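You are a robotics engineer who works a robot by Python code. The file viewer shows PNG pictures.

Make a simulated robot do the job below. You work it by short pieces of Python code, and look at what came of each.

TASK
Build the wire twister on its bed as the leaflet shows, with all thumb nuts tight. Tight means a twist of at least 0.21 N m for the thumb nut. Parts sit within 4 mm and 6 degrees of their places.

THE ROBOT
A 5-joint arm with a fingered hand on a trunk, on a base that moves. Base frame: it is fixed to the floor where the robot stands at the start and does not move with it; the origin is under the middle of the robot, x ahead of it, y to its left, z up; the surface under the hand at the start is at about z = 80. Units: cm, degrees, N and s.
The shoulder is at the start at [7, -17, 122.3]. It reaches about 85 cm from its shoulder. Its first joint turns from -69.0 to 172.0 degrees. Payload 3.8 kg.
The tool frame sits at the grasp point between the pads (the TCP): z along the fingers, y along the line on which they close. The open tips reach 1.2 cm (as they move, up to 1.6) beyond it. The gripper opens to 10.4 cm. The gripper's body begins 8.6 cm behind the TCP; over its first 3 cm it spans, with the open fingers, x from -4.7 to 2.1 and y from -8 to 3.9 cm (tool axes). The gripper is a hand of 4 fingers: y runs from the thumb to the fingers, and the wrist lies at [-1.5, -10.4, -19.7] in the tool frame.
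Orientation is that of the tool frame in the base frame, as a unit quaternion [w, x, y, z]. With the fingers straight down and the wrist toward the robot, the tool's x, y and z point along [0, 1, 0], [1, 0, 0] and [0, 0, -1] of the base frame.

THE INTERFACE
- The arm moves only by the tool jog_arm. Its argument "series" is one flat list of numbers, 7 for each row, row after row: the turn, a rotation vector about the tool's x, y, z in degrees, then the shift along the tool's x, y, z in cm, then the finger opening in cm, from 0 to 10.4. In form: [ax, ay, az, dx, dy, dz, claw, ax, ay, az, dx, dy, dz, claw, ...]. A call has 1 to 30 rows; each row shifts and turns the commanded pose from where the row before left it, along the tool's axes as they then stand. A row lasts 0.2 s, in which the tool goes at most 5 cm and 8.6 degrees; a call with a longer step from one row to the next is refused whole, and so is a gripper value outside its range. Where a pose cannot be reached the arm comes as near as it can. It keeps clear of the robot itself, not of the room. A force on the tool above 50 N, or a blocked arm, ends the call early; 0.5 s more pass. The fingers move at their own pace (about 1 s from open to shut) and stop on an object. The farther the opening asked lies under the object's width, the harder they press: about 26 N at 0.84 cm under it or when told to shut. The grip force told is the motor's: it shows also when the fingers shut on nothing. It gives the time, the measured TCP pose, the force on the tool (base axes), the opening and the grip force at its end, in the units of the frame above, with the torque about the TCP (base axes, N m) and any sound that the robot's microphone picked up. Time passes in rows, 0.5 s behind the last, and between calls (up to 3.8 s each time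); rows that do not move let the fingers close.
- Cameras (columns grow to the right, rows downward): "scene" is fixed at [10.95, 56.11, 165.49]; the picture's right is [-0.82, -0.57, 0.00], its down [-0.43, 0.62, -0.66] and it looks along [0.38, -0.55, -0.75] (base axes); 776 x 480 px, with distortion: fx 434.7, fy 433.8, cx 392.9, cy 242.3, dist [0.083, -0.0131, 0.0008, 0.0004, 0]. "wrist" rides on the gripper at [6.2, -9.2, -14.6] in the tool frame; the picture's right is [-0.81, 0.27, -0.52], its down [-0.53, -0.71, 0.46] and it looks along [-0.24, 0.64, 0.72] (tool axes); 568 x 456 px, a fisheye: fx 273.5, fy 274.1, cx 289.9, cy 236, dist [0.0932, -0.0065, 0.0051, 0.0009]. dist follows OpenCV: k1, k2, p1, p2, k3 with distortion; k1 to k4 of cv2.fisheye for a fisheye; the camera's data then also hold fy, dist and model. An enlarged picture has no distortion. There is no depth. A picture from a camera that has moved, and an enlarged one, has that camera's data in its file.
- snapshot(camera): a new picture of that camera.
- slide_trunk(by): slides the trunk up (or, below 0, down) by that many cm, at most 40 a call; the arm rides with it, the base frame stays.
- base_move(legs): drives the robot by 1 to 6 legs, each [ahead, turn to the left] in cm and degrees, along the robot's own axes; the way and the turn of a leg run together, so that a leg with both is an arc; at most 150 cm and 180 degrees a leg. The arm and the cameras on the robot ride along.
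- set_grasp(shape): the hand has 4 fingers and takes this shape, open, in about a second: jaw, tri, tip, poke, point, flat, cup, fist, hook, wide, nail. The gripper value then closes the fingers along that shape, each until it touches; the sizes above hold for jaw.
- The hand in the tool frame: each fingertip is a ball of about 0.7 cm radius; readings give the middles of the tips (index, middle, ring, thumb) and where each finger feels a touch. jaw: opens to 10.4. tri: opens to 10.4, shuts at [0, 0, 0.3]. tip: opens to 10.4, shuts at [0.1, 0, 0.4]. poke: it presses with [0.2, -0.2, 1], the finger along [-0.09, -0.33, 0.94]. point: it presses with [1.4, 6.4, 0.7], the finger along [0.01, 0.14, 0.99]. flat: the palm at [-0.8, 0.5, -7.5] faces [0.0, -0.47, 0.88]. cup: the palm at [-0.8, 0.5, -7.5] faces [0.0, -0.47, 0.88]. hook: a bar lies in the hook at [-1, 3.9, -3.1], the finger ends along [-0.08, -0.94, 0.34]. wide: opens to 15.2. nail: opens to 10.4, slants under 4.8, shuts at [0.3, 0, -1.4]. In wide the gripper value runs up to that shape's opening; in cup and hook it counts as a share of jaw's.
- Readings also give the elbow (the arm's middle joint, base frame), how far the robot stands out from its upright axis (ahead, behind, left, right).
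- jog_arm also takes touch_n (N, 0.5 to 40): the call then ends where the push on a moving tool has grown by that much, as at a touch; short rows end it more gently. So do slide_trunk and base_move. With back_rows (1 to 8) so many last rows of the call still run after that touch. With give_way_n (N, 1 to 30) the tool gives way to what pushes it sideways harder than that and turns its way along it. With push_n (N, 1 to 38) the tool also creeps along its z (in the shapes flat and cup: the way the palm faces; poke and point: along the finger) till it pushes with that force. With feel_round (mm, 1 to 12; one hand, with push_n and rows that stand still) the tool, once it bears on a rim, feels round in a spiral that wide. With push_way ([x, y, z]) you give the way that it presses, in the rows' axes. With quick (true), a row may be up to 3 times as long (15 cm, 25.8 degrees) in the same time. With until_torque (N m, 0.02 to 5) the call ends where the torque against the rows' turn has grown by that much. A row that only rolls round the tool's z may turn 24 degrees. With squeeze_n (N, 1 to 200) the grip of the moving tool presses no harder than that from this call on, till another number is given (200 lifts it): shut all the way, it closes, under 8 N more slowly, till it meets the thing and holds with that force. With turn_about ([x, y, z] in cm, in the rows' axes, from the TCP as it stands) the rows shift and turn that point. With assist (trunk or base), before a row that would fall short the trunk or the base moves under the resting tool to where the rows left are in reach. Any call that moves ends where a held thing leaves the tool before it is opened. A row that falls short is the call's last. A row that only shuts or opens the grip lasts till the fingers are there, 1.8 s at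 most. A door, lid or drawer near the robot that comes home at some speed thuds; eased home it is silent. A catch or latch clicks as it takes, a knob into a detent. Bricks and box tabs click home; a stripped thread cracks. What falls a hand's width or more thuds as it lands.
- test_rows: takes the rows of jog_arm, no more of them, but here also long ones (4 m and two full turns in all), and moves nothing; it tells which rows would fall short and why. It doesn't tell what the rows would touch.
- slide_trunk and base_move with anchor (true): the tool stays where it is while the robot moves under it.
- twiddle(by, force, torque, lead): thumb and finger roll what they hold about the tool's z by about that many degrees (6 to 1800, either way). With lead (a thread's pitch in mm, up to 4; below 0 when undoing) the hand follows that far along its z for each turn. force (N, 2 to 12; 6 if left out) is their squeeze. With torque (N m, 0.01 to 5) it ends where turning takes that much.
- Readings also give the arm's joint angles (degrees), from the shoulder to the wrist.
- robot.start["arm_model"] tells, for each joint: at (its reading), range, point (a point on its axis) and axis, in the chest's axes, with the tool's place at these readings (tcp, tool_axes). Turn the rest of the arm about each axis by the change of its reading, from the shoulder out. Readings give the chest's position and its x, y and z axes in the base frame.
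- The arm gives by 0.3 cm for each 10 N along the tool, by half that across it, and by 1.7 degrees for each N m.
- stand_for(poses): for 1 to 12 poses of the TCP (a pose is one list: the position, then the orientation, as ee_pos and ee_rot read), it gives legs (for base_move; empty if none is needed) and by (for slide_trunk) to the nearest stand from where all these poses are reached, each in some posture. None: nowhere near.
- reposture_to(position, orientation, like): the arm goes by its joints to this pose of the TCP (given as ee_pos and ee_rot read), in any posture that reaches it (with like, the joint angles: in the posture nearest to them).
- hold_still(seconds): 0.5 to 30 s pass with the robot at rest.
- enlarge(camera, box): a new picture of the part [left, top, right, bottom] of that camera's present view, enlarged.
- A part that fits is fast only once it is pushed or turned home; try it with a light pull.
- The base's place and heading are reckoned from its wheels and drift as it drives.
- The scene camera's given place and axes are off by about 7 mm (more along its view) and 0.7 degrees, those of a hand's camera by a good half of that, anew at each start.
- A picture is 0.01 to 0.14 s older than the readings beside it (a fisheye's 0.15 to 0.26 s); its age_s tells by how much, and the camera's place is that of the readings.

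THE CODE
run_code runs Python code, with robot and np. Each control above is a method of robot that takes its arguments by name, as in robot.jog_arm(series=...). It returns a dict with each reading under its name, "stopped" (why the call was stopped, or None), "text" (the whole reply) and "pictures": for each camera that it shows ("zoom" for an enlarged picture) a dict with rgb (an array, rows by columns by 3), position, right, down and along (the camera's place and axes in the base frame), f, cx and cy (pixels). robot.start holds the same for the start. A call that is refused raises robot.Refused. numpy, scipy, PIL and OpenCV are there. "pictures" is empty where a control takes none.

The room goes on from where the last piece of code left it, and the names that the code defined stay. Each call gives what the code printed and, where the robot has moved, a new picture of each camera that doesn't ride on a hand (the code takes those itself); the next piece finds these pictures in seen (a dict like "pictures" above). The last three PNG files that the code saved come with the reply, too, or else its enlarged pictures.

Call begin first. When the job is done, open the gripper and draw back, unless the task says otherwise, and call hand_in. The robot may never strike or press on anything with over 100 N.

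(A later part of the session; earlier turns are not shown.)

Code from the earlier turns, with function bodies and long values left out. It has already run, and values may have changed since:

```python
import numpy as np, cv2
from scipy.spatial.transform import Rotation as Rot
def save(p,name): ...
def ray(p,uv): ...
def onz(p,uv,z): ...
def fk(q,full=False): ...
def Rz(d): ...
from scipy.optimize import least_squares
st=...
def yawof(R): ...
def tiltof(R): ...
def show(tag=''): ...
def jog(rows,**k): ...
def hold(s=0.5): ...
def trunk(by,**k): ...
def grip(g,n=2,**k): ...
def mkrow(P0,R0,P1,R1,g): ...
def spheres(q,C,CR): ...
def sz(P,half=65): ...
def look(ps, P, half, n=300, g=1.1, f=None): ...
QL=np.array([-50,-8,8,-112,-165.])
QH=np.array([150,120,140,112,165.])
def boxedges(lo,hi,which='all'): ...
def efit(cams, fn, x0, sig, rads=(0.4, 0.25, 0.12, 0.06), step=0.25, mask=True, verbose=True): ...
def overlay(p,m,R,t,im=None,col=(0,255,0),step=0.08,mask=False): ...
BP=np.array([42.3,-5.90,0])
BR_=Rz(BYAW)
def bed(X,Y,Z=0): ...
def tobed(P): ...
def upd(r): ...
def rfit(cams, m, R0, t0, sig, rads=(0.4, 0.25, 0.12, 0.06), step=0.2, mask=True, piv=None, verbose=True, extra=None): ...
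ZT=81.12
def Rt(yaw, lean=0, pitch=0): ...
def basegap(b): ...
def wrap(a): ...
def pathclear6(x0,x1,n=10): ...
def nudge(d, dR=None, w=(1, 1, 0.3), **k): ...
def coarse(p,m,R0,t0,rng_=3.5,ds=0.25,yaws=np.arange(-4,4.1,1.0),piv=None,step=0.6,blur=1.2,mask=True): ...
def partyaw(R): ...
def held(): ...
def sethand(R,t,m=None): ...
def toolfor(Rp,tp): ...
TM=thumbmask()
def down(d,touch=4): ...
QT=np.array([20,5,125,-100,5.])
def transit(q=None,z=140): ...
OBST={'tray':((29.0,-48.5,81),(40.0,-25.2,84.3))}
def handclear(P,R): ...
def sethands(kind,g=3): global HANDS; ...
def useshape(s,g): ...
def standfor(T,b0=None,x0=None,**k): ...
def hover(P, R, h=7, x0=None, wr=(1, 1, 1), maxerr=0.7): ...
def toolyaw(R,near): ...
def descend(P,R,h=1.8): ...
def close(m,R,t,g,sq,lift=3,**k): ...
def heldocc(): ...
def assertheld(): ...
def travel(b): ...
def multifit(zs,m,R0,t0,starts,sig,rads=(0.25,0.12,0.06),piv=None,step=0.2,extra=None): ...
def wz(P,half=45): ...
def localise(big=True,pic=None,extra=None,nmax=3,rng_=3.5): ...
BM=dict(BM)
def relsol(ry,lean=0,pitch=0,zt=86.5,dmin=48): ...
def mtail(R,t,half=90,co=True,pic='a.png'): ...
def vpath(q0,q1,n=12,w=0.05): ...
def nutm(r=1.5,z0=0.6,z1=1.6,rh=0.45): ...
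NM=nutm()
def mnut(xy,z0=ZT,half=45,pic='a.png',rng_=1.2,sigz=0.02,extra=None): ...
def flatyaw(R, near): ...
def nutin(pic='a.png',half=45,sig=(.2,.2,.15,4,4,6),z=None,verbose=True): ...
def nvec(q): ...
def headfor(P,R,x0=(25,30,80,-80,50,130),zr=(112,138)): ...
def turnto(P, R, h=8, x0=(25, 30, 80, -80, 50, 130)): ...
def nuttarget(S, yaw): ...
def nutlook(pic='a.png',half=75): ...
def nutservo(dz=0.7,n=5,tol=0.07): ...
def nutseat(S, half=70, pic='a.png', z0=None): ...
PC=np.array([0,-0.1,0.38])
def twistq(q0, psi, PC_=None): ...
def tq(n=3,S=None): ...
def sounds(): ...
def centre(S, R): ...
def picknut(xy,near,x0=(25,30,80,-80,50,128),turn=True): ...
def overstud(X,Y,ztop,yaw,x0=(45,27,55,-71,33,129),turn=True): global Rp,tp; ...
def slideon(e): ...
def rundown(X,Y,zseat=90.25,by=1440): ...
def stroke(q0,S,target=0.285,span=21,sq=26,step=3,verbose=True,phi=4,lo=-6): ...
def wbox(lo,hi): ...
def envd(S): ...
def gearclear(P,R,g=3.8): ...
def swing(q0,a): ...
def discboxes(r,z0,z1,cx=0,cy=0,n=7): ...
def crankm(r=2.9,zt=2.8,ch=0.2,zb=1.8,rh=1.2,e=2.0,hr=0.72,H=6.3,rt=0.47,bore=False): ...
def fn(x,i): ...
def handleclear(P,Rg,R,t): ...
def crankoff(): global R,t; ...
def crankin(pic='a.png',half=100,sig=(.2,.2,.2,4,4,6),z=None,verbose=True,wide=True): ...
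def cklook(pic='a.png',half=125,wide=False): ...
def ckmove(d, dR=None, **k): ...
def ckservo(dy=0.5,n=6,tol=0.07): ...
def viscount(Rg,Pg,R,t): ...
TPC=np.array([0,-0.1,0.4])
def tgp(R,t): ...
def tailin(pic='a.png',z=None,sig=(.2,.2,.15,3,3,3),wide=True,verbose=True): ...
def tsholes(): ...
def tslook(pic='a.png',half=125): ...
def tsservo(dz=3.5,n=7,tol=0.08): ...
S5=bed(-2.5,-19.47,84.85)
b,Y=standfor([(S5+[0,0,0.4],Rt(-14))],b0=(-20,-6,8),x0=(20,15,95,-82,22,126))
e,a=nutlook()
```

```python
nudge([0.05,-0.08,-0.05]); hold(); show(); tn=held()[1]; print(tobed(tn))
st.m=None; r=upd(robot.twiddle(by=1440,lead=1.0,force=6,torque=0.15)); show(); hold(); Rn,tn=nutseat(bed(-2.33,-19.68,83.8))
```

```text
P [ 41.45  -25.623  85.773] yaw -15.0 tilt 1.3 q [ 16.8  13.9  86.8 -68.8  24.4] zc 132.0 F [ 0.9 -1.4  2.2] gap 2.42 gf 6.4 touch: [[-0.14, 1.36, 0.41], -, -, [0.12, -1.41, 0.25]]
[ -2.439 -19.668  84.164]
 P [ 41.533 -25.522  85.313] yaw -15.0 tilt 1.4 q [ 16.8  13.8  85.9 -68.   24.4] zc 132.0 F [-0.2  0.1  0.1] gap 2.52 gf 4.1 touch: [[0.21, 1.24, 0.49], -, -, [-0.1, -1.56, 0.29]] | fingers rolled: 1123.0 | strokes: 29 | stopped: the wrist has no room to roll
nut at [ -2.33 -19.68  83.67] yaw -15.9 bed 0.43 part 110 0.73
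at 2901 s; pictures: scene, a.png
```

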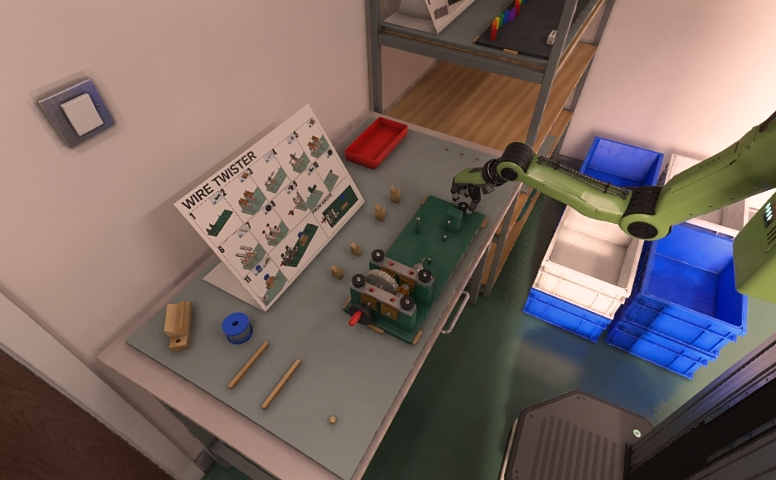

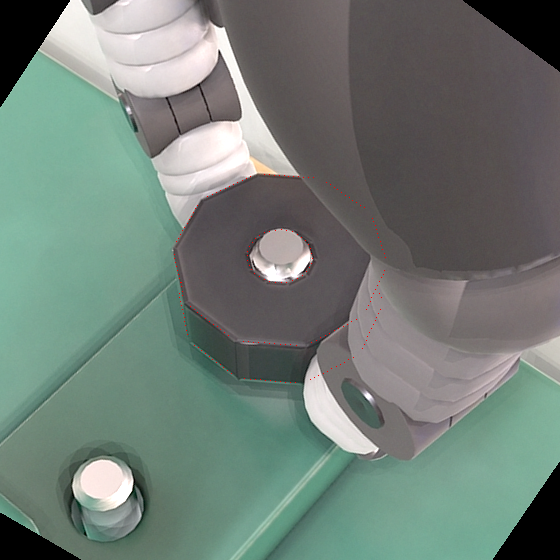

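```python
nutseat_bed=nutseat
def nutseat(S,half=70,pic='a.png'):
    t0=np.array(S,float); t0[2]=ZN; z=wz(t0+[0,0,0.5],half)
    R,t=multifit([dict(z,hm=TM)],NM,np.eye(3),t0,[np.r_[dx,dy,0,0,0,b] for dx,dy in ((0,0),(.2,0),(-.2,0),(0,.2),(0,-.2)) for b in (-12,0,12)],(.4,.4,.02,.3,.3,15),rads=(0.15,0.1,0.06),piv=t0,step=0.1)
    d=t0-t; d[2]=0
    if st.fitq[3]>0.4: st.Dt=st.Dt+d; upd(st.r)
    print('nut shift',d.round(2),'yaw %.1f'%((partyaw(R)+18)%36-18),'part %d %.2f'%(st.fitq[0],st.fitq[3]))
    st.im=overlay(look(z,t+[0,0,1],4,560,g=1.5),NM,R,t,col=(255,0,0))
    if pic: save(st.im,pic)
    return R,t+d
ZN=83.7; S=bed(-2.33,-19.68,84.86); grip(3.8,3)
for i in range(3):
    d=S-(st.P+st.R@PC)
    if np.linalg.norm(d)>0.09: nudge(d)
q0=st.q.copy()
for i in range(4):
    if stroke(q0,S,span=36,lo=-4,amin=-20): break
```

```text
nut shift [ 0.06 -0.1   0.  ] yaw -12.7 part 119 0.52
nut shift [ 0.09 -0.04  0.  ] yaw 17.6 part 119 0.61
start a0 -1 phase -1.8 off [-0.14 -0.08  0.  ] tilt 2
   -6 yaw -5.9 T0 0.00 Tz 0.057 F [ 0.8 -1.7  0.3] off [-0.04 -0.12 -0.23] gf 26.0 [[0.26, 1.82, 0.41], [-0.06, -1.79, 0.31]]
   -12 yaw -11.4 T0 0.34 Tz 0.355 F [ 0.8 -3.1  1.4] off [-0.16  0.01 -0.2 ] gf 26.2 [[0.09, 1.8, 0.41], [-0.45, -1.75, 0.19]]
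stroke by -12 torques [0.057, 0.355, 0.316] F [-0.6 -4.4  1.4] gf 25.7
nut shift [-0.01  0.15  0.  ] yaw -15.5 part 120 0.61
nut turned (mod 36) -2.9 of 12.0
at 2919 s; pictures: scene, a.png
```

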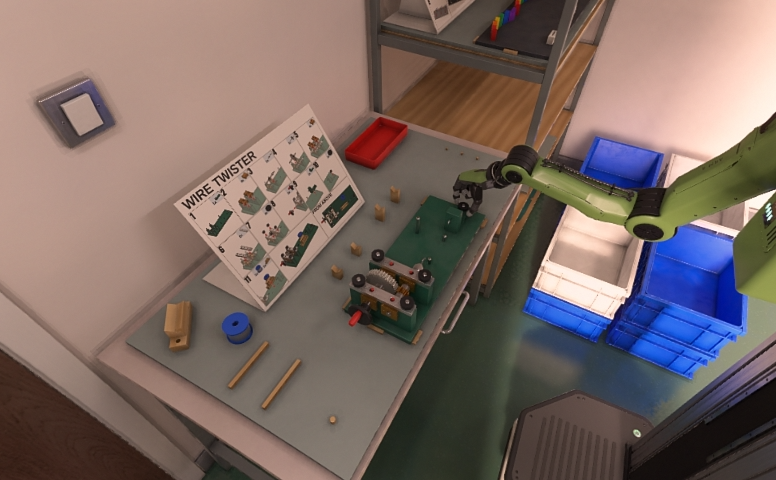

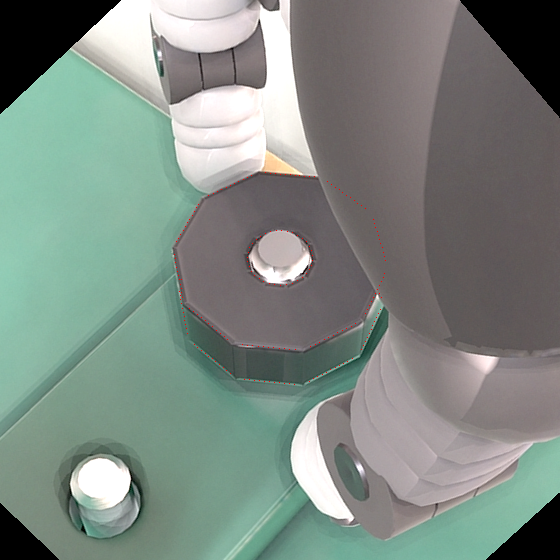

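```python
S=bed(-2.33,-19.68,85.08); grip(3.8,2); swing(q0,0)
for i in range(3):
    d=S-(st.P+st.R@PC)
    if np.linalg.norm(d)>0.09: nudge(d)
q0=st.q.copy(); stroke(q0,S,span=30,lo=-4,amin=-20,step=2)
```

```text
nut shift [-0.25  0.06  0.  ] yaw -15.8 part 124 0.52
nut shift [-0.    0.02  0.  ] yaw -12.3 part 131 0.57
start a0 32 phase 7.8 off [ 0.19 -0.09  0.04] tilt 19
   -4 yaw -3.6 T0 0.05 Tz 0.056 F [1.7 1.2 0.1] off [-0.11 -0.01  0.01] gf 26.1 [[0.05, 1.68, 0.36], [-0.11, -1.94, 0.26]]
   -8 yaw -7.4 T0 0.13 Tz 0.150 F [-0.  -0.6  0.3] off [-0.09  0.05 -0.01] gf 25.8 [[0.07, 1.58, 0.42], [-0.09, -2.0, 0.29]]
   -12 yaw -11.4 T0 0.28 Tz 0.189 F [ 0.4 -1.3  0.3] off [-0.05  0.06 -0.01] gf 26.7 [[0.17, 1.58, 0.37], [-0.22, -1.84, 0.1]]
   -14 yaw -13.0 T0 0.29 Tz 0.304 F [ 0.5 -1.6  0. ] off [-0.06  0.08 -0.02] gf 26.1 [[0.07, 1.68, 0.43], [-0.09, -1.93, 0.27]]
stroke by -14 torques [0.056, 0.15, 0.189, 0.304, 0.296] F [ 0.2 -2.8  0.2] gf 25.9
nut shift [ 0.23 -0.09  0.  ] yaw -15.0 part 121 0.55
nut turned (mod 36) 2.7 of 14.0
at 2942 s; pictures: scene, a.png
```

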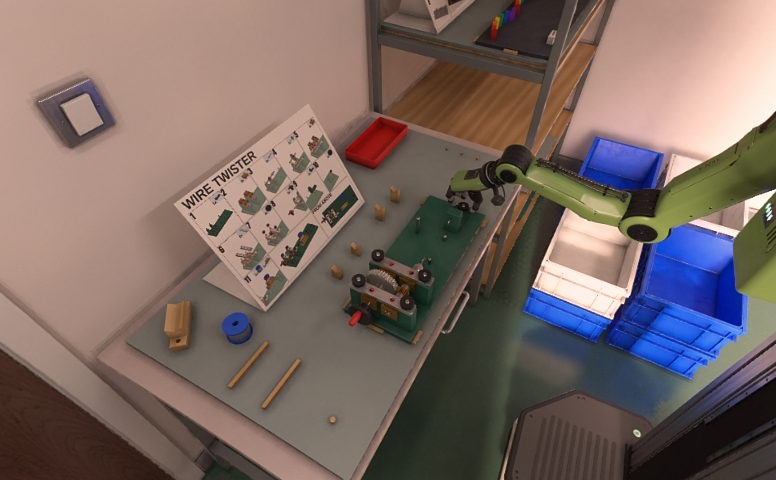

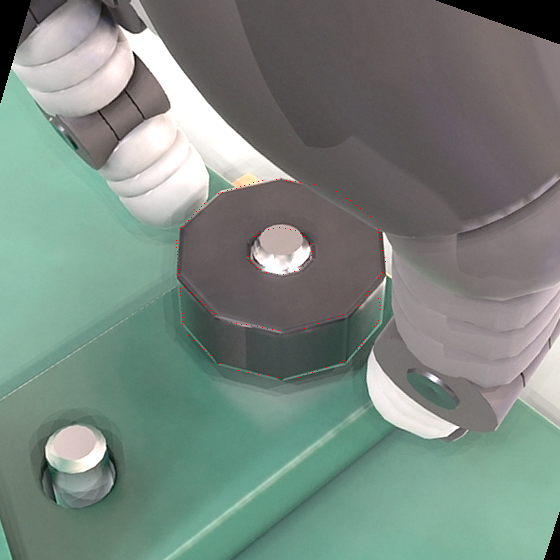

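```python
def unstroke(q0,S,span=32,sq=26,step=4):
    swing(q0,0); Rn,tn=nutseat(S-[0,0,1.05],pic=None); y0=partyaw(Rn); yq=yawof(st.CR@fk(q0)[1])
    a0=-18+(y0+4-yq+18)%36; swing(q0,a0); hold(0.5); Rn,tn=nutseat(S-[0,0,1.05],pic=None); y0=partyaw(Rn)
    for i in range(3):
        d=S-(st.P+st.R@PC)
        if np.linalg.norm(d)>0.09: nudge(d)
    qs=st.q.copy(); grip(0,1,squeeze_n=sq); grip(0,4); hold(0.5); psi=0; F=st.F; pp,Rp_=fk(qs); yw0=yawof(st.R); span=min(span,34-a0); print('a0',a0)
    while psi<span:
        psi=min(psi+step,span); p,R=fk(twistq(qs,psi)[0]); row=mkrow(pp,Rp_,p,R,0.0); pp,Rp_=p,R
        row[3:6]+=st.R.T@st.DR@np.clip(F*0.018,-0.15,0.15)
        r=jog([row*0.5,row*0.5]); snd=sounds(); T0=st.T[2]; Tz,T,F=tq(2,S)
        print('  ',round(psi),'T0 %.2f Tz %.3f'%(T0,Tz),'F',F.round(1),snd)
        if r['stopped'] or np.linalg.norm(F)>15 or abs(Tz)>0.42: break
    grip(3.8,3); Rn,tn=nutseat(S-[0,0,1.05]); print('nut backed (mod 36) %.1f of %.1f'%((partyaw(Rn)-y0+6)%36-6,psi))
S=bed(-2.33,-19.68,85.02); unstroke(q0,S)
```

```text
nut shift [-0.11  0.01  0.  ] yaw 15.1 part 130 0.70
nut shift [-0.06 -0.09  0.  ] yaw 15.4 part 129 0.71
a0 -1.2972724159086795
   4 T0 -0.05 Tz -0.066 F [-0.7 -3.1  0.6] []
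   8 T0 -0.10 Tz -0.105 F [ 1.  -4.7  0.2] []
   12 T0 -0.17 Tz -0.184 F [-0.1 -4.2  0. ] []
   16 T0 -0.23 Tz -0.213 F [ 1.2 -4.9 -0.2] []
   20 T0 -0.26 Tz -0.226 F [ 1.2 -3.8  0.1] []
   24 T0 -0.24 Tz -0.201 F [ 0.9 -3.1  0.1] []
   28 T0 -0.19 Tz -0.226 F [ 1.9 -2.9  0.1] []
   32 T0 -0.19 Tz -0.194 F [ 1.8 -1.6  0.5] []
nut shift [-0.08  0.17  0.  ] yaw -4.8 part 138 0.61
nut backed (mod 36) 15.8 of 32.0
at 2966 s; pictures: scene, a.png
```

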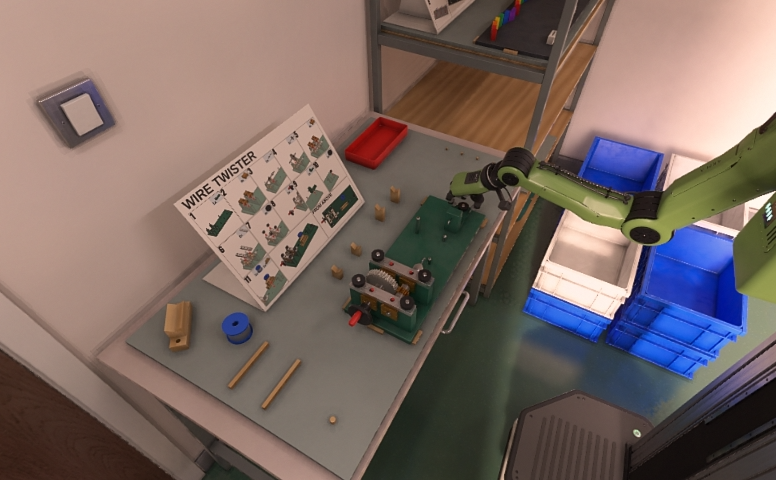

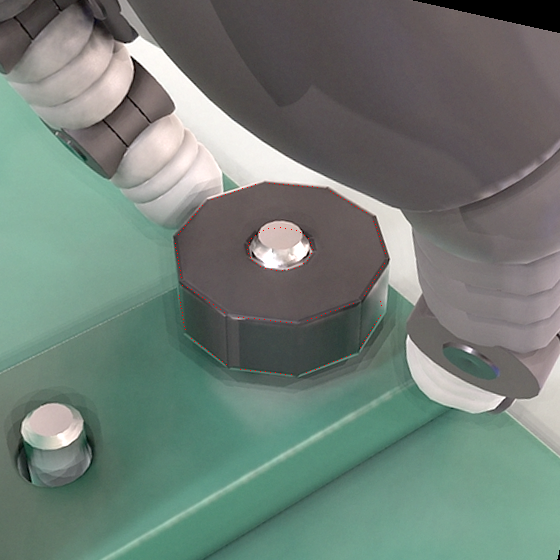

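```python
for i in range(3):
    if stroke(q0,S,target=0.32,span=40,lo=0,amin=-20,step=3): break
```

```text
nut shift [ 0.08 -0.01  0.  ] yaw -4.1 part 117 0.54
nut shift [ 0.14 -0.17  0.  ] yaw -9.8 part 119 0.58
start a0 7 phase -1.8 off [0.15 0.1  0.03] tilt 4
   -6 yaw -6.2 T0 0.09 Tz 0.068 F [-1.  -1.9 -0. ] off [ 0.25  0.09 -0.16] gf 25.7 [[0.12, 1.81, 0.4], [-0.05, -1.87, 0.29]]
   -12 yaw -12.1 T0 0.19 Tz 0.187 F [-0.4  0.9 -1.3] off [ 0.35  0.2  -0.06] gf 25.9 [[0.16, 1.81, 0.4], [-0.01, -1.91, 0.32]]
   -18 yaw -18.0 T0 0.25 Tz 0.222 F [-0.7 -0.1  0.2] off [ 0.36  0.03 -0.14] gf 25.8 [[0.16, 1.81, 0.4], [-0.01, -1.91, 0.32]]
   -21 yaw -20.9 T0 0.30 Tz 0.281 F [ 0.2 -0.4  0.1] off [ 0.38  0.03 -0.13] gf 25.7 [[0.16, 1.81, 0.4], [0.13, -1.86, 0.35]]
   -24 yaw -23.9 T0 0.27 Tz 0.294 F [-0.7 -0.6  0.1] off [ 0.29  0.16 -0.03] gf 26.0 [[0.16, 1.81, 0.4], [0.34, -1.82, 0.24]]
   -27 yaw -26.9 T0 0.28 Tz 0.300 F [-1.5 -0.  -0. ] off [0.28 0.15 0.  ] gf 26.0 [[0.16, 1.81, 0.4], [0.34, -1.82, 0.24]]
   -27 yaw -27.3 T0 0.27 Tz 0.249 F [-1.3  1.  -0.2] off [ 0.28  0.15 -0.01] gf 25.5 [[0.16, 1.81, 0.4], [0.34, -1.82, 0.24]]
stroke by -27 torques [0.068, 0.187, 0.222, 0.281, 0.294, 0.3, 0.249] F [-1.3  1.  -0.2] gf 25.5
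nut shift [ 0.17 -0.16  0.  ] yaw 14.6 part 143 0.61
nut turned (mod 36) 11.5 of 27.5
nut shift [-0.19  0.18  0.  ] yaw 17.0 part 126 0.58
nut shift [-0.05  0.1   0.  ] yaw 15.6 part 128 0.60
start a0 29 phase 2.5 off [ 0.09  0.06 -0.04] tilt 17
   -6 yaw -5.7 T0 0.13 Tz 0.168 F [-0.2  2.6 -0.6] off [-0.15 -0.05 -0.13] gf 26.4 [[0.15, 1.65, 0.34], [0.03, -1.9, 0.29]]
   -12 yaw -11.3 T0 0.22 Tz 0.282 F [-0.5  0.9  0.4] off [-0.09 -0.08 -0.13] gf 26.0 [[0.12, 1.7, 0.38], [-0.24, -1.93, 0.23]]
   -15 yaw -14.2 T0 0.32 Tz 0.327 F [-0.3 -1.9  1.6] off [-0.09 -0.07 -0.14] gf 25.6 [[0.12, 1.7, 0.38], [-0.11, -2.0, 0.33]]
stroke by -15 torques [0.168, 0.282, 0.327, 0.335] F [ 0.4 -3.3  1.8] gf 25.9
nut shift [ 0.07 -0.06  0.  ] yaw 7.2 part 106 0.61
nut turned (mod 36) 8.4 of 15.0
at 3012 s; pictures: scene, a.png
```

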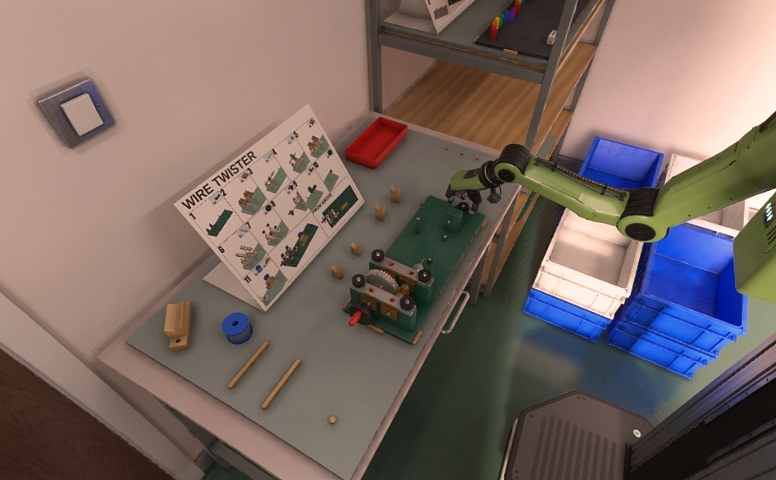

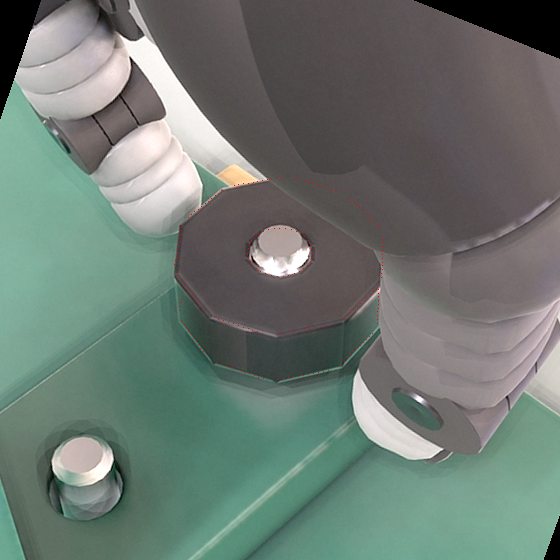

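```python
nutseat_free=nutseat; nutseat=nutseat_bed
grip(3.8,1); trunk(12); transit()
BM['boxes']=BM['boxes']+[((-3.55,-20.5,84.3),(-1.45,-18.4,85.3))]
s=sz([74,39,83],40); cg=look(s,[74,39,83],7,800,g=1.3); save(cg['rgb'],'a.png'); sG=s
s=sz([64,33.4,83],30); csp=look(s,[64,33.4,83],4.5,600,g=1.3); save(csp['rgb'],'b.png'); sS=s
```

```text
at 3018 s; pictures: scene, a.png, b.png
```

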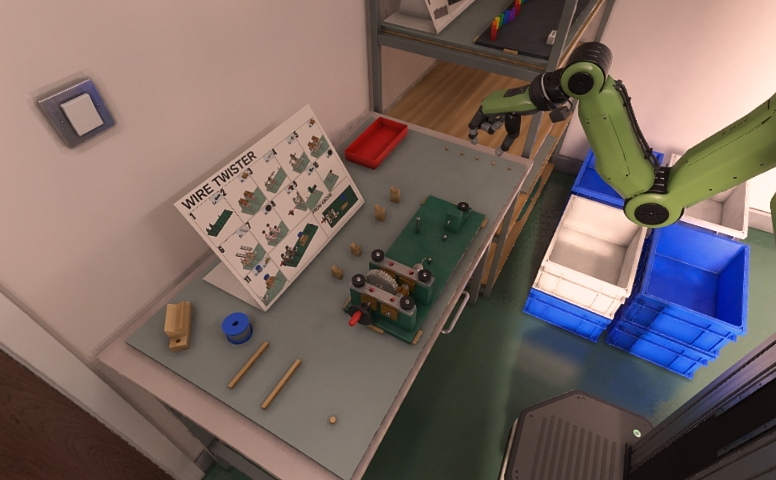

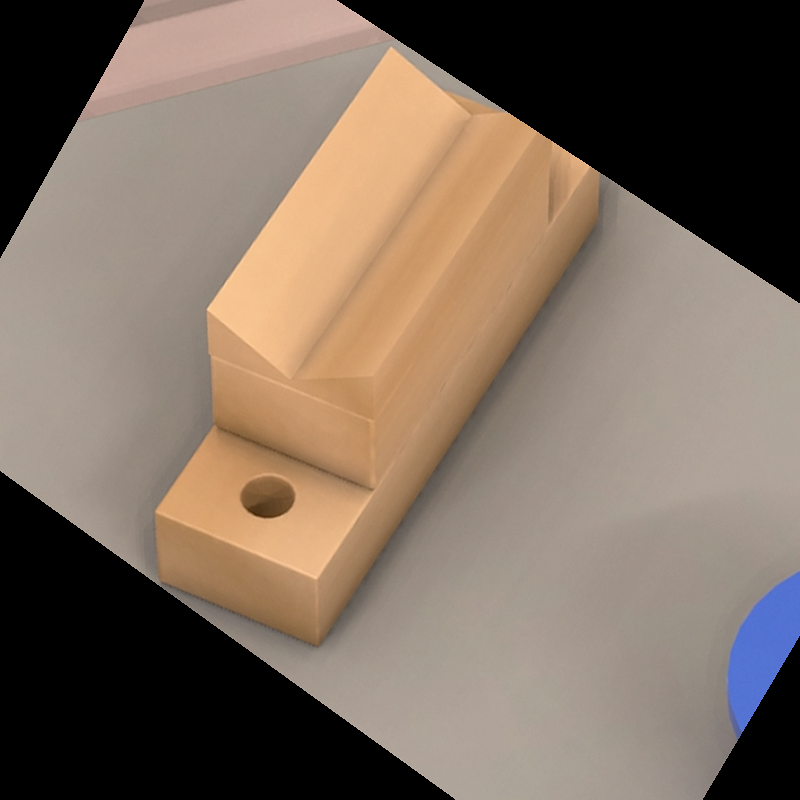

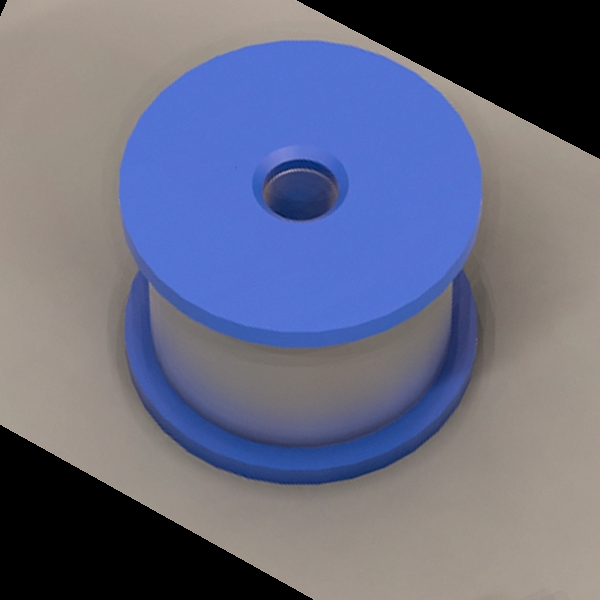

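```python
A=onz(cg,(160,582),ZT); B=onz(cg,(318,646),ZT); C_=onz(cg,(599,226),ZT); print(A,B,C_,np.linalg.norm(A-B),np.linalg.norm(C_-B),np.degrees(np.arctan2(*(C_-B)[[1,0]])))
def hgt(c,uv,xy):
    o,d=ray(c,uv); s=((np.array(xy)-o[:2])@d[:2])/(d[:2]@d[:2]); return (o+s*d)[2]-ZT
hb=hgt(cg,(317,579),B[:2]); print('base h',hb); D=onz(cg,(375,489),ZT+hb); print(D,np.linalg.norm((D-B)[:2]),'hole',onz(cg,(268,496),ZT+hb))
print('mid',hgt(cg,(374,420),D[:2]),'top',hgt(cg,(374,376),D[:2]))
E=onz(cg,(548,223),ZT+hb); print(E,np.linalg.norm((E-D)[:2]))
for h in (4.2,4.5,4.8): print(h,onz(csp,(300,184),ZT+h),np.linalg.norm(onz(csp,(120,184),ZT+h)-onz(csp,(482,184),ZT+h)))
print(onz(csp,(301,484),ZT),onz(csp,(126,335),ZT+.3),onz(csp,(478,335),ZT+.3))
```

```text
[72.581 43.708 81.12 ] [70.528 41.384 81.12 ] [78.454 34.034 81.12 ] 3.100781675692753 10.810024458399203 -42.83774666611894
base h 1.9285172777156134
[72.155 39.928 83.049] 2.183843918136058 hole [72.482 41.753 83.049]
mid 3.843856974854276 top 5.036705557943478
[77.194 35.399 83.049] 6.775322341129841
4.2 [64.408 33.221 85.32 ] 5.341932374264284
4.5 [64.205 33.306 85.62 ] 5.321899052972026
4.8 [64.002 33.391 85.92 ] 5.301865731679779
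[62.081 34.18  81.12 ] [65.443 35.661 81.42 ] [63.369 30.716 81.42 ]
at 3018 s; pictures: none, as the robot has not moved
```

```python
def guidem(w=1.55,L=5.4,hb=1.95,l=3.3,H=5.05,hv=4.0,hy=4.285):
    segs=boxedges((-w,-L,0),(w,L,hb),'bv')+[((-w,s*L,hb),(w,s*L,hb)) for s in (1,-1)]+[((a*w,s*L,hb),(a*w,s*l,hb)) for a in (1,-1) for s in (1,-1)]+[((-w,s*l,hb),(w,s*l,hb)) for s in (1,-1)]
    segs+=[((a*w,s*l,hb),(a*w,s*l,H)) for a in (1,-1) for s in (1,-1)]+[((a*w,-l,H),(a*w,l,H)) for a in (1,-1)]+[((a*w,s*l,H),(0,s*l,hv)) for a in (1,-1) for s in (1,-1)]
    bx=[((-w,-L,0),(w,L,hb)),((-w,-l,0),(w,l,hv))]+[((min(a*w,a*w*f),-l,0),(max(a*w,a*w*f),l,hv+(H-hv)*f)) for a in (1,-1) for f in (0.3,0.55,0.8)]
    return dict(segs=segs,boxes=bx,circs=[((0,s*hy,hb),(0,0,1),0.47) for s in (1,-1)])
GM=guidem(); GP=rfit([sG],GM,Rz(-42.8-90),np.array([75.5,38.9,ZT]),(1,1,.01,.001,.001,3),rads=(0.3,0.15,0.08),step=0.15); print(GP[1],partyaw(GP[0]))
save(overlay(cg,GM,*GP,col=(255,0,0)),'a.png')
OBST['spool']=wbox((61.9,30.4,81),(66.8,36.1,85.6)); OBST['spool']=(tuple(tobed([64.35,33.25,81])-[2.7,2.7,0]),tuple(tobed([64.35,33.25,85.5])+[2.7,2.7,0]))
sethands('tri',4.8)
def ggp(R,t,near,lean=26): Rg=Rt(toolyaw(R@Rz(90),near),lean); return t+[0,0,3.2]-Rg@TPC,Rg
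Pg,Rg=ggp(*GP,45); print(yawof(Rg),handclear(Pg,Rg))
for b0 in [(0,20,40),(5,10,50),(-5,25,30)]:
    b,Y=standfor([(Pg,Rg)],b0=b0,x0=(25,25,75,-65,0,126),wb=0.02); S_=spheres(Y[0][:5],np.r_[b[:2],Y[0][5]],Rz(b[2])); print({k:(round(float(v.min()),1),int(v.argmin())) for k,v in envd(S_).items() if v.min()<8})
```

```text
fit n=342/423 med=0.017 in=0.33 dx [ 0.063  0.018  0.002 -0.     0.     0.146]
[75.563 38.918 81.122] -42.65378249522249
47.34621750477724 {'table': (2.0, 3), 'spool': (3.6, 2)}
stand [ 1.2 22.3 41.4] gap 2.0 [[34.0, 17.0, 69.0, -63.0, -19.0, 124.0]] err 0.00
{'table': (2.0, 9), 'ped': (2.9, 2), 'wall': (7.0, 14), 'leaf': (7.9, 22), 'gear': (7.5, 2), 'ped2': (3.4, 2), 'shaft': (5.8, 2), 'crank': (2.5, 2), 'spool': (3.6, 8)}
stand [ 3.9 15.  53.5] gap 2.8 [[30.0, 25.0, 78.0, -70.0, -8.0, 122.0]] err 0.00
{'table': (2.0, 9), 'ped': (-1.1, 2), 'wall': (7.0, 14), 'leaf': (7.9, 22), 'gear': (2.7, 2), 'ped2': (-0.7, 2), 'shaft': (3.1, 2), 'crank': (0.6, 2), 'spool': (3.6, 8)}
stand [ 1.3 25.8 35.8] gap -0.0 [[35.0, 13.0, 69.0, -61.0, -24.0, 125.0]] err 0.01
{'table': (2.0, 9), 'ped': (4.4, 2), 'wall': (7.0, 14), 'leaf': (7.9, 22), 'ped2': (4.9, 2), 'shaft': (7.0, 2), 'crank': (3.0, 2), 'spool': (3.6, 8)}
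at 3018 s; pictures: a.png
```

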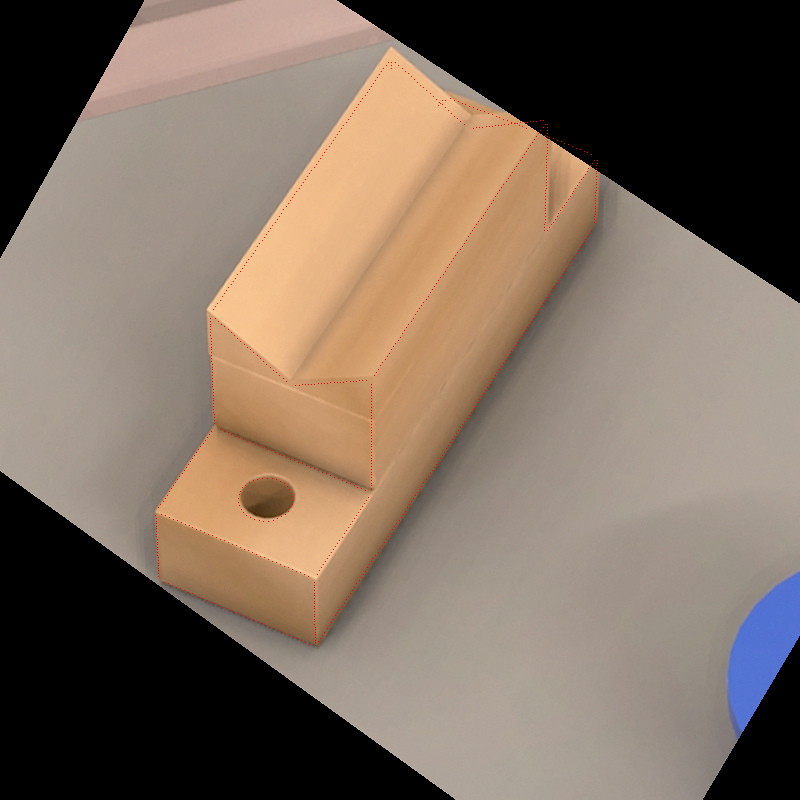

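```python
def standclear(P,R,b0,x0,minc=7,zr=(112,138),wb=0.005):
    lo=np.r_[-200,-200,-200,QL+[3,3,14,7,5],zr[0]]; hi=np.r_[200,200,200,QH-5,zr[1]]
    def f(x):
        b,y=x[:3],x[3:]; Rb=Rz(b[2]); p,Rr=fk(y[:5]); S_=spheres(y[:5],np.r_[b[:2],y[5]],Rb)[:6]; d=np.min([v for v in envd(S_).values()],axis=0)
        return np.r_[Rb@p+[b[0],b[1],y[5]]-P,np.degrees(Rot.from_matrix(Rb@Rr@R.T).as_rotvec()),np.minimum(basegap(b)-2,0)*2,np.minimum(d-minc,0)*0.2,(b-np.array(b0))*wb,(y[3]+80)*0.002]
    s=least_squares(f,np.clip(np.r_[b0,x0],lo+.1,hi-.1),bounds=(lo,hi),max_nfev=100); b,y=s.x[:3],s.x[3:]
    S_=spheres(y[:5],np.r_[b[:2],y[5]],Rz(b[2])); print('stand',b.round(1),y.round(0),'err %.2f'%np.linalg.norm(s.fun[:6]),'gap %.1f'%basegap(b).min(),{k:(round(float(v.min()),1),int(v.argmin())) for k,v in envd(S_).items() if v.min()<9}); return b,y
GM=guidem(L=5.42,l=3.36,H=5.12,hv=4.05)
for lean in (26,35):
    Pg,Rg=ggp(*GP,45,lean)
    for b0 in [(-3,22,40),(-3,35,30)]: b,y=standclear(Pg,Rg,b0,(35,15,60,-55,-20,128))
```

```text
stand [-2.7 22.1 40.4] [ 43.  16.  52. -53. -22. 125.] err 0.00 gap 5.3 {'table': (2.0, 9), 'ped': (7.5, 2), 'wall': (7.0, 14), 'leaf': (7.9, 22), 'ped2': (8.0, 2), 'crank': (7.0, 2), 'spool': (3.6, 8), 'leaf2': (8.4, 22)}
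stand [-1.1 26.  34.5] [ 40.  12.  56. -53. -26. 127.] err 0.00 gap 2.0 {'table': (2.0, 9), 'ped': (8.1, 2), 'wall': (7.0, 14), 'leaf': (7.9, 22), 'ped2': (8.6, 2), 'crank': (7.0, 2), 'spool': (3.6, 8), 'leaf2': (8.4, 22)}
stand [-6.5 28.4 43.2] [ 39.  25.  54. -49. -24. 124.] err 0.00 gap 5.8 {'table': (1.9, 9), 'ped': (8.8, 2), 'wall': (7.2, 14), 'crank': (7.0, 2), 'spool': (3.2, 8)}
stand [-4.5 34.1 33.2] [ 37.  17.  59. -50. -31. 125.] err 0.00 gap 2.0 {'table': (1.9, 9), 'wall': (7.2, 14), 'crank': (7.0, 2), 'spool': (3.2, 8)}
at 3018 s; pictures: none, as the robot has not moved
```

```python
useshape('tri',4.9); Pg,Rg=ggp(*GP,45,26); b,y=standclear(Pg,Rg,(-3,22,40),(43,16,52,-53,-22,125))
travel(b); x=hover(Pg,Rg,h=11,x0=y); hold(); show(); print(x)
def mguide(R,t,half=90,co=True,pic='a.png'):
    c=t+R@[0,0,2.5]; z=wz(c,half)
    if co: R,t,info=coarse(z,GM,R,t,rng_=1.4,ds=0.1,yaws=np.arange(-4,4.1,2),step=0.3,blur=2); print(info,end=' ')
    R,t=rfit([z],GM,R,t,(1,1,0.02,0.001,0.001,5),rads=(0.2,0.1,0.06),step=0.15); print(t,partyaw(R)); st.z=z; save(overlay(look(z,c,7,700),GM,R,t,col=(255,0,0)),pic); return R,t
GP2=mguide(*GP); zG1=st.z
```

```text
stand [-2.7 22.1 40.4] [ 43.  16.  52. -53. -22. 125.] err 0.00 gap 5.3 {'table': (2.0, 9), 'ped': (7.5, 2), 'wall': (7.0, 14), 'leaf': (7.9, 22), 'ped2': (8.0, 2), 'crank': (7.0, 2), 'spool': (3.6, 8), 'leaf2': (8.4, 22)}
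legs [[0.0, 49.4], [33.1, 0.0], [0.0, -17.9]] clear 14
base at [-2.717 21.76  41.122] goal [-2.702 22.08  40.36 ]
leaf n 491 dx [ 0.939  0.731  0.    -0.67 ] med 0.14 base [-1.947 23.009 40.451]
 P [75.558 39.189 95.611] yaw 47.3 tilt 25.8 q [ 40.3  16.   48.5 -47.3 -21.5] zc 139.9 F [-0.1 -0.2 -0.1] gap 4.8 gf 0.2 
[ 40.2    15.998  49.381 -47.955 -21.437 128.633]
(0.81, 0.0, array([0.5, 0. ])) fit n=437/450 med=0.019 in=0.40 dx [ 0.013 -0.007  0.027  0.    -0.    -0.167]
[76.076 38.911 81.148] -42.82105914811915
at 3033 s; pictures: scene, a.png
```

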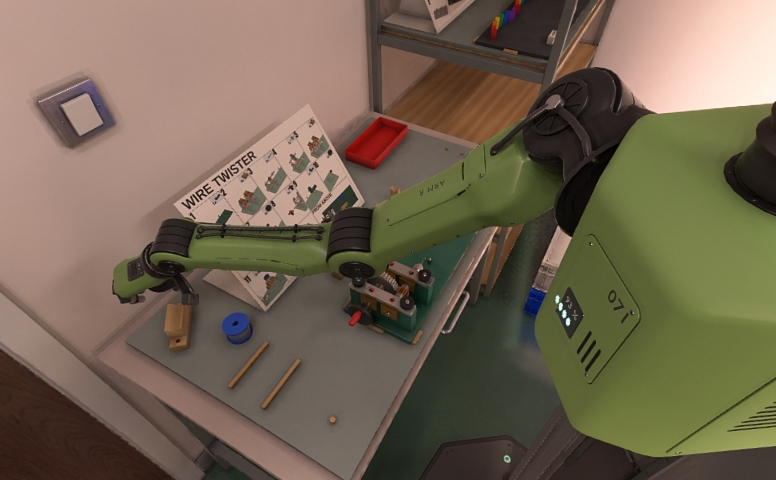

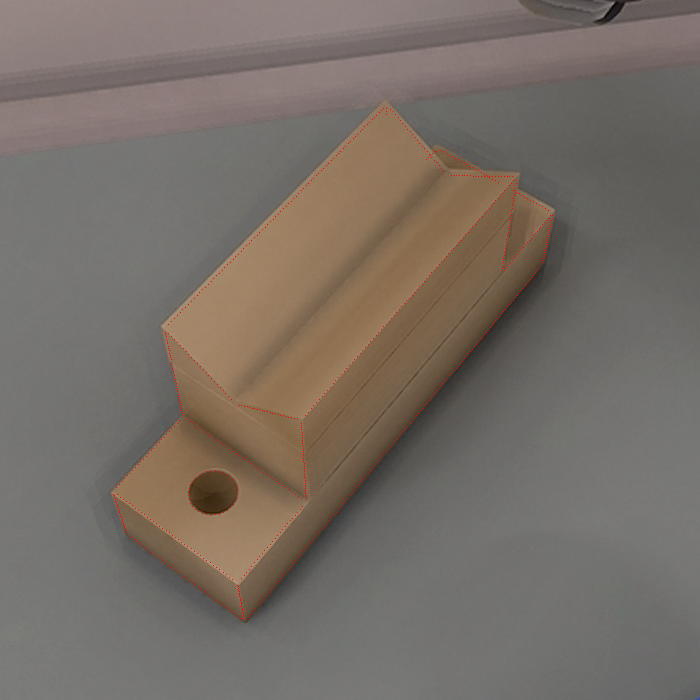

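```python
Pg,Rg=ggp(*GP2,45,26); nudge(np.r_[(Pg-st.P)[:2],0]); trunk(-5.5); hold(); GP3=mguide(*GP2,half=100); zG2=st.z
P0s=[GP[1],GP2[1],GP3[1]]
def fn(x,i): return guidem(*x[9:16]),Rz(x[3*i+2]-90),np.array([x[3*i],x[3*i+1],ZT])
xx=efit([sG,zG1,zG2],fn,np.r_[np.concatenate([np.r_[p[:2],-42.8] for p in P0s]),1.55,5.42,1.95,3.36,5.12,4.05,4.285],[.3,.3,2]*3+[.1]*7,rads=(0.15,0.1,0.06),step=0.15)
GM,R,t=fn(xx,2); GP3=(R,t); save(overlay(look(zG2,t+[0,0,2.5],7,700),GM,R,t,col=(255,0,0)),'a.png')
```

```text
(0.81, 2.0, array([0., 0.])) fit n=318/357 med=0.019 in=0.32 dx [-0.055 -0.105  0.012  0.    -0.    -1.947]
[76.021 38.805 81.16 ] -42.767884706137465
fit n=1219 med=0.007 x [ 75.663  38.867 -42.237  76.148  38.904 -42.513  76.116  38.791 -42.455   1.595   5.496   1.909   3.393   5.155   4.132   4.306] sd [0.011 0.007 0.067 0.009 0.005 0.067 0.011 0.006 0.085 0.003 0.008 0.015 0.006 0.013 0.025 0.012]
at 3035 s; pictures: scene, a.png
```

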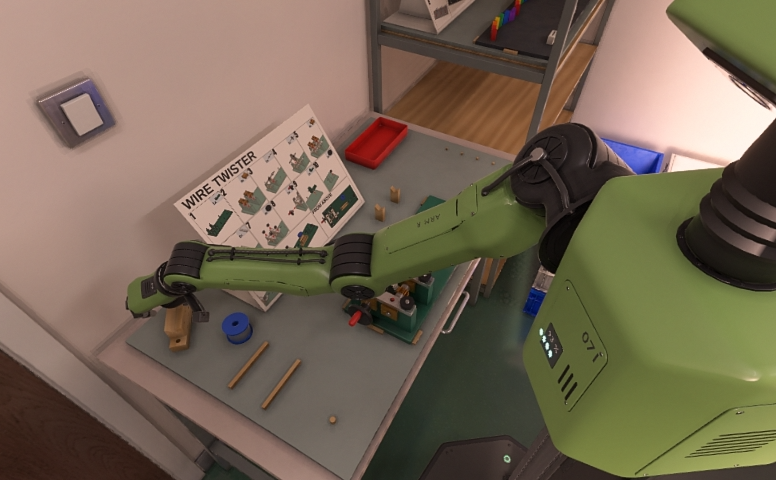

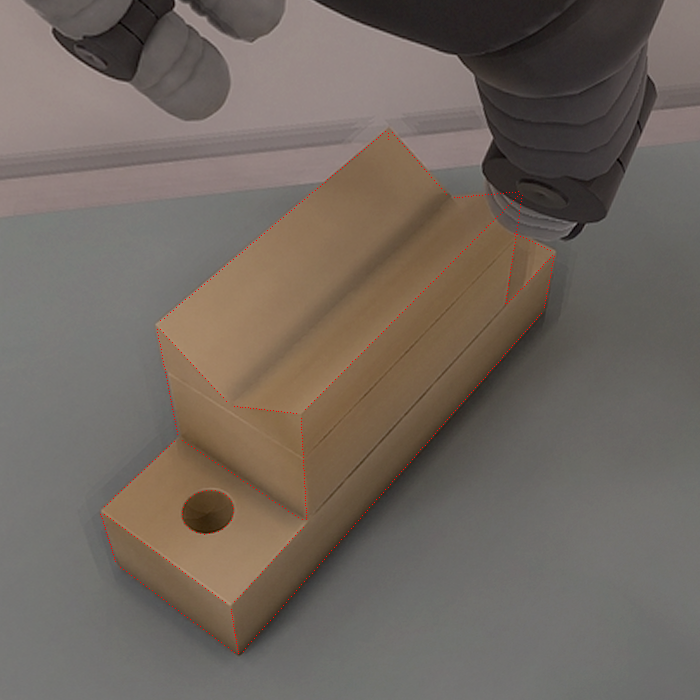

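```python
R,t=GP3; Pg,Rg=ggp(R,t,45,26); descend(Pg,Rg); close(GM,R,t,0.0,9,lift=1.2); hold(2); show()
def partin(ctr,pic='a.png',z=None,sig=(.2,.2,.15,3,3,3),wide=True,verbose=True,half=100,h=7,yaws=(-2,0,2)):
    R,t=held(); c=t+R@ctr; z=wz(c-[0,0,0.7],half) if z is None else z; R,t=held(); c=t+R@ctr
    sts=[np.r_[st.R[:,1]*y,st.R[:,1]*a+[0,0,b]] for y in ((0,-0.2) if wide else (0,)) for a in (-2,0,2) for b in yaws]
    R,t=multifit([dict(z,hm=TM)],st.m,R,t,sts,sig,rads=(0.2,0.1,0.06),piv=c,step=0.15); sethand(R,t)
    st.im=overlay(look(z,t+R@ctr,h,700,g=1.3),st.m,R,t,col=(255,0,0))
    if pic: save(st.im,pic)
    if verbose: print('pinch on part',(R.T@(st.P+st.R@TPC-t)).round(2),'tilt',np.degrees(np.arctan2(R[:2,2],R[2,2])).round(1),'yaw %.1f'%partyaw(R),'q %d %.2f'%(st.fitq[0],st.fitq[3]))
GC=np.array([0,0,3.2]); partin(GC); hold(4); partin(GC,wide=False)
```

```text
grasp err [-0.18  -0.077  0.041] [ 0.051  0.101 -0.761]
closed P [75.863 38.897 84.671] yaw 46.8 tilt 25.9 q [ 40.8  16.3  47.7 -46.9 -21.2] zc 128.7 F [-0.2  0.1  0. ] gap 2.78 gf 9.2 touch: [[0.84, 1.49, 0.44], [-0.83, 1.48, 0.43], -, [0.04, -1.75, 0.31]]
F [ 0.4  -0.19 -1.05] tips [[0.88, 2.0, 0.38], [-0.76, 2.03, 0.39], [-2.53, -0.48, -6.49], [0.0, -2.16, 0.46]]
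 P [75.943 38.816 85.881] yaw 46.8 tilt 25.9 q [ 40.7  16.3  48.  -47.2 -21.2] zc 129.9 F [ 0.2  0.1 -0.8] gap 2.78 gf 8.9 touch: [[0.9, 1.54, 0.44], [-0.83, 1.52, 0.43], -, [0.08, -1.67, 0.3]]
pinch on part [-0.24  0.11  3.08] tilt [ 0.5 -0.6] yaw -43.6 q 288 0.86
pinch on part [-0.24  0.12  3.08] tilt [0.5 0.4] yaw -43.0 q 288 0.87
at 3049 s; pictures: scene, a.png
```

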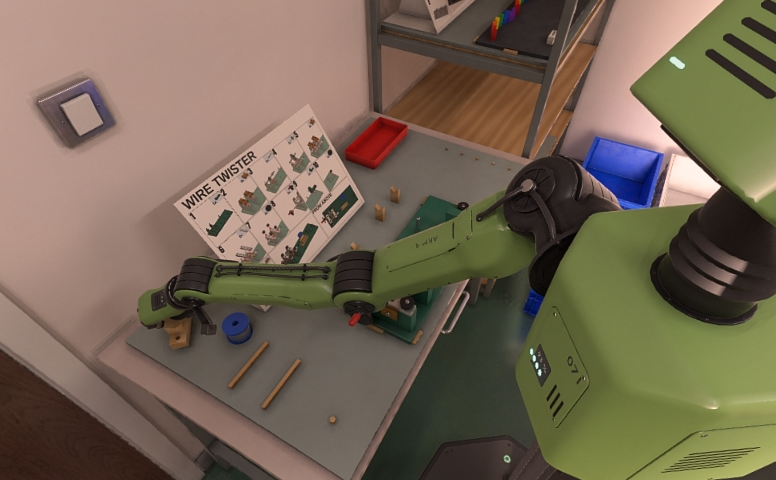

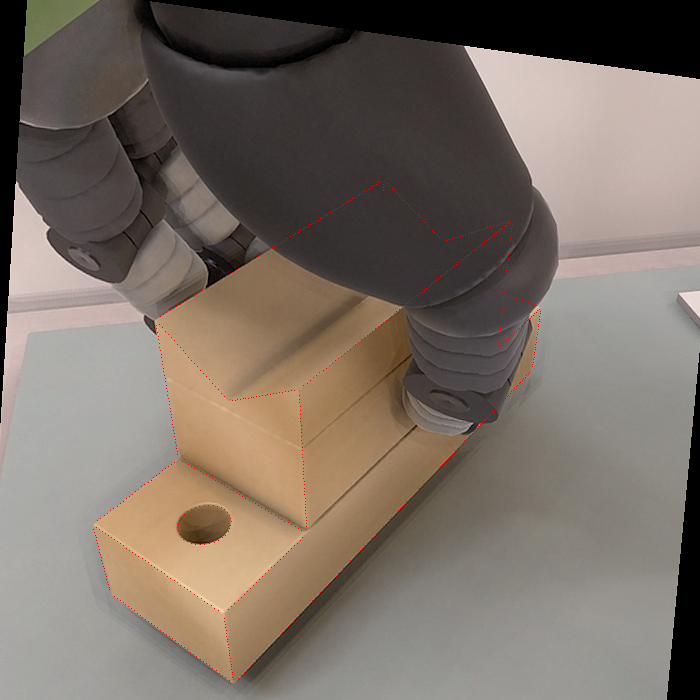

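```python
trunk(148-st.C[2]); assertheld()
Rp=min([BR_,BR_@Rz(180)],key=lambda Rp:abs(wrap(yawof(Rp@st.Rh.T)-4.4))); tp=bed(-2.5,-3.475,82.72); P,R_=toolfor(Rp,tp); print(P,yawof(R_),tiltof(R_),handclear(P,R_))
b,y=standclear(P,R_,(-18,15,25),(5,35,100,-85,20,127))
print(pathclear6(np.r_[st.q,148],np.r_[QT,148]))
travel(b); partin(GC); P,R_=toolfor(Rp,tp); x=hover(P,R_,h=10,x0=y); hold(); localise(big=False,extra=heldocc()); partin(GC,wide=False); show()
z=wz(tp+[0,0,4],135); c=look(z,tp+[0,0,5],11,900,g=1.3); save(overlay(c,BM,BR_,BP),'a.png')
s=sz(tp+[0,0,4],50); save(look(s,tp+[0,0,4],11,800,g=1.3)['rgb'],'b.png')
```

```text
[40.406 -9.472 86.158] 4.294552864923664 26.001538838440133 {'table': (3.5, 3), 'ped': (4.5, 18), 'ped2': (4.7, 18), 'spin': (2.7, 8), 'tail': (3.9, 19)}
stand [-17.7  13.6  24.4] [ -5.  39. 108. -77.  24. 129.] err 0.00 gap 22.6 {'table': (3.5, 9), 'ped': (4.5, 24), 'ped2': (4.7, 24), 'spin': (2.7, 14), 'tail': (3.9, 25)}
(6.4, 'wall', 14)
legs [[0.0, -9.5], [-18.4, 0.0], [0.0, -6.6]] clear 13
base at [-17.338  13.828  24.447] goal [-17.672  13.563  24.384]
leaf n 81 dx [-0.474 -0.123  0.     0.095] med 0.33 base [-17.81   13.562  24.55 ]
coarse (0.66, -0.5, array([-0. ,  0.3])) loc q 1837 0.26 base [-17.683  13.084  24.815] Dz -0.01
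pinch on part [-0.28  0.12  3.07] tilt [  0.4 -24.6] yaw -66.8 q 287 0.82
coarse (0.67, 0.0, array([-0.15,  0.15])) loc q 823 0.35 base [-17.309  12.998  24.904] Dz 0.05
pinch on part [-0.26  0.08  3.07] tilt [0.5 0.2] yaw -85.1 q 284 0.78
 P [40.729 -9.465 96.205] yaw 4.6 tilt 24.6 q [ -5.2  37.2 104.6 -73.8  24.2] zc 141.1 F [-0.2 -0.1 -1. ] gap 2.71 gf 8.5 touch: [[0.93, 1.49, 0.44], [-0.9, 1.55, 0.31], -, [0.02, -1.73, 0.32]]
at 3067 s; pictures: scene, a.png, b.png
```

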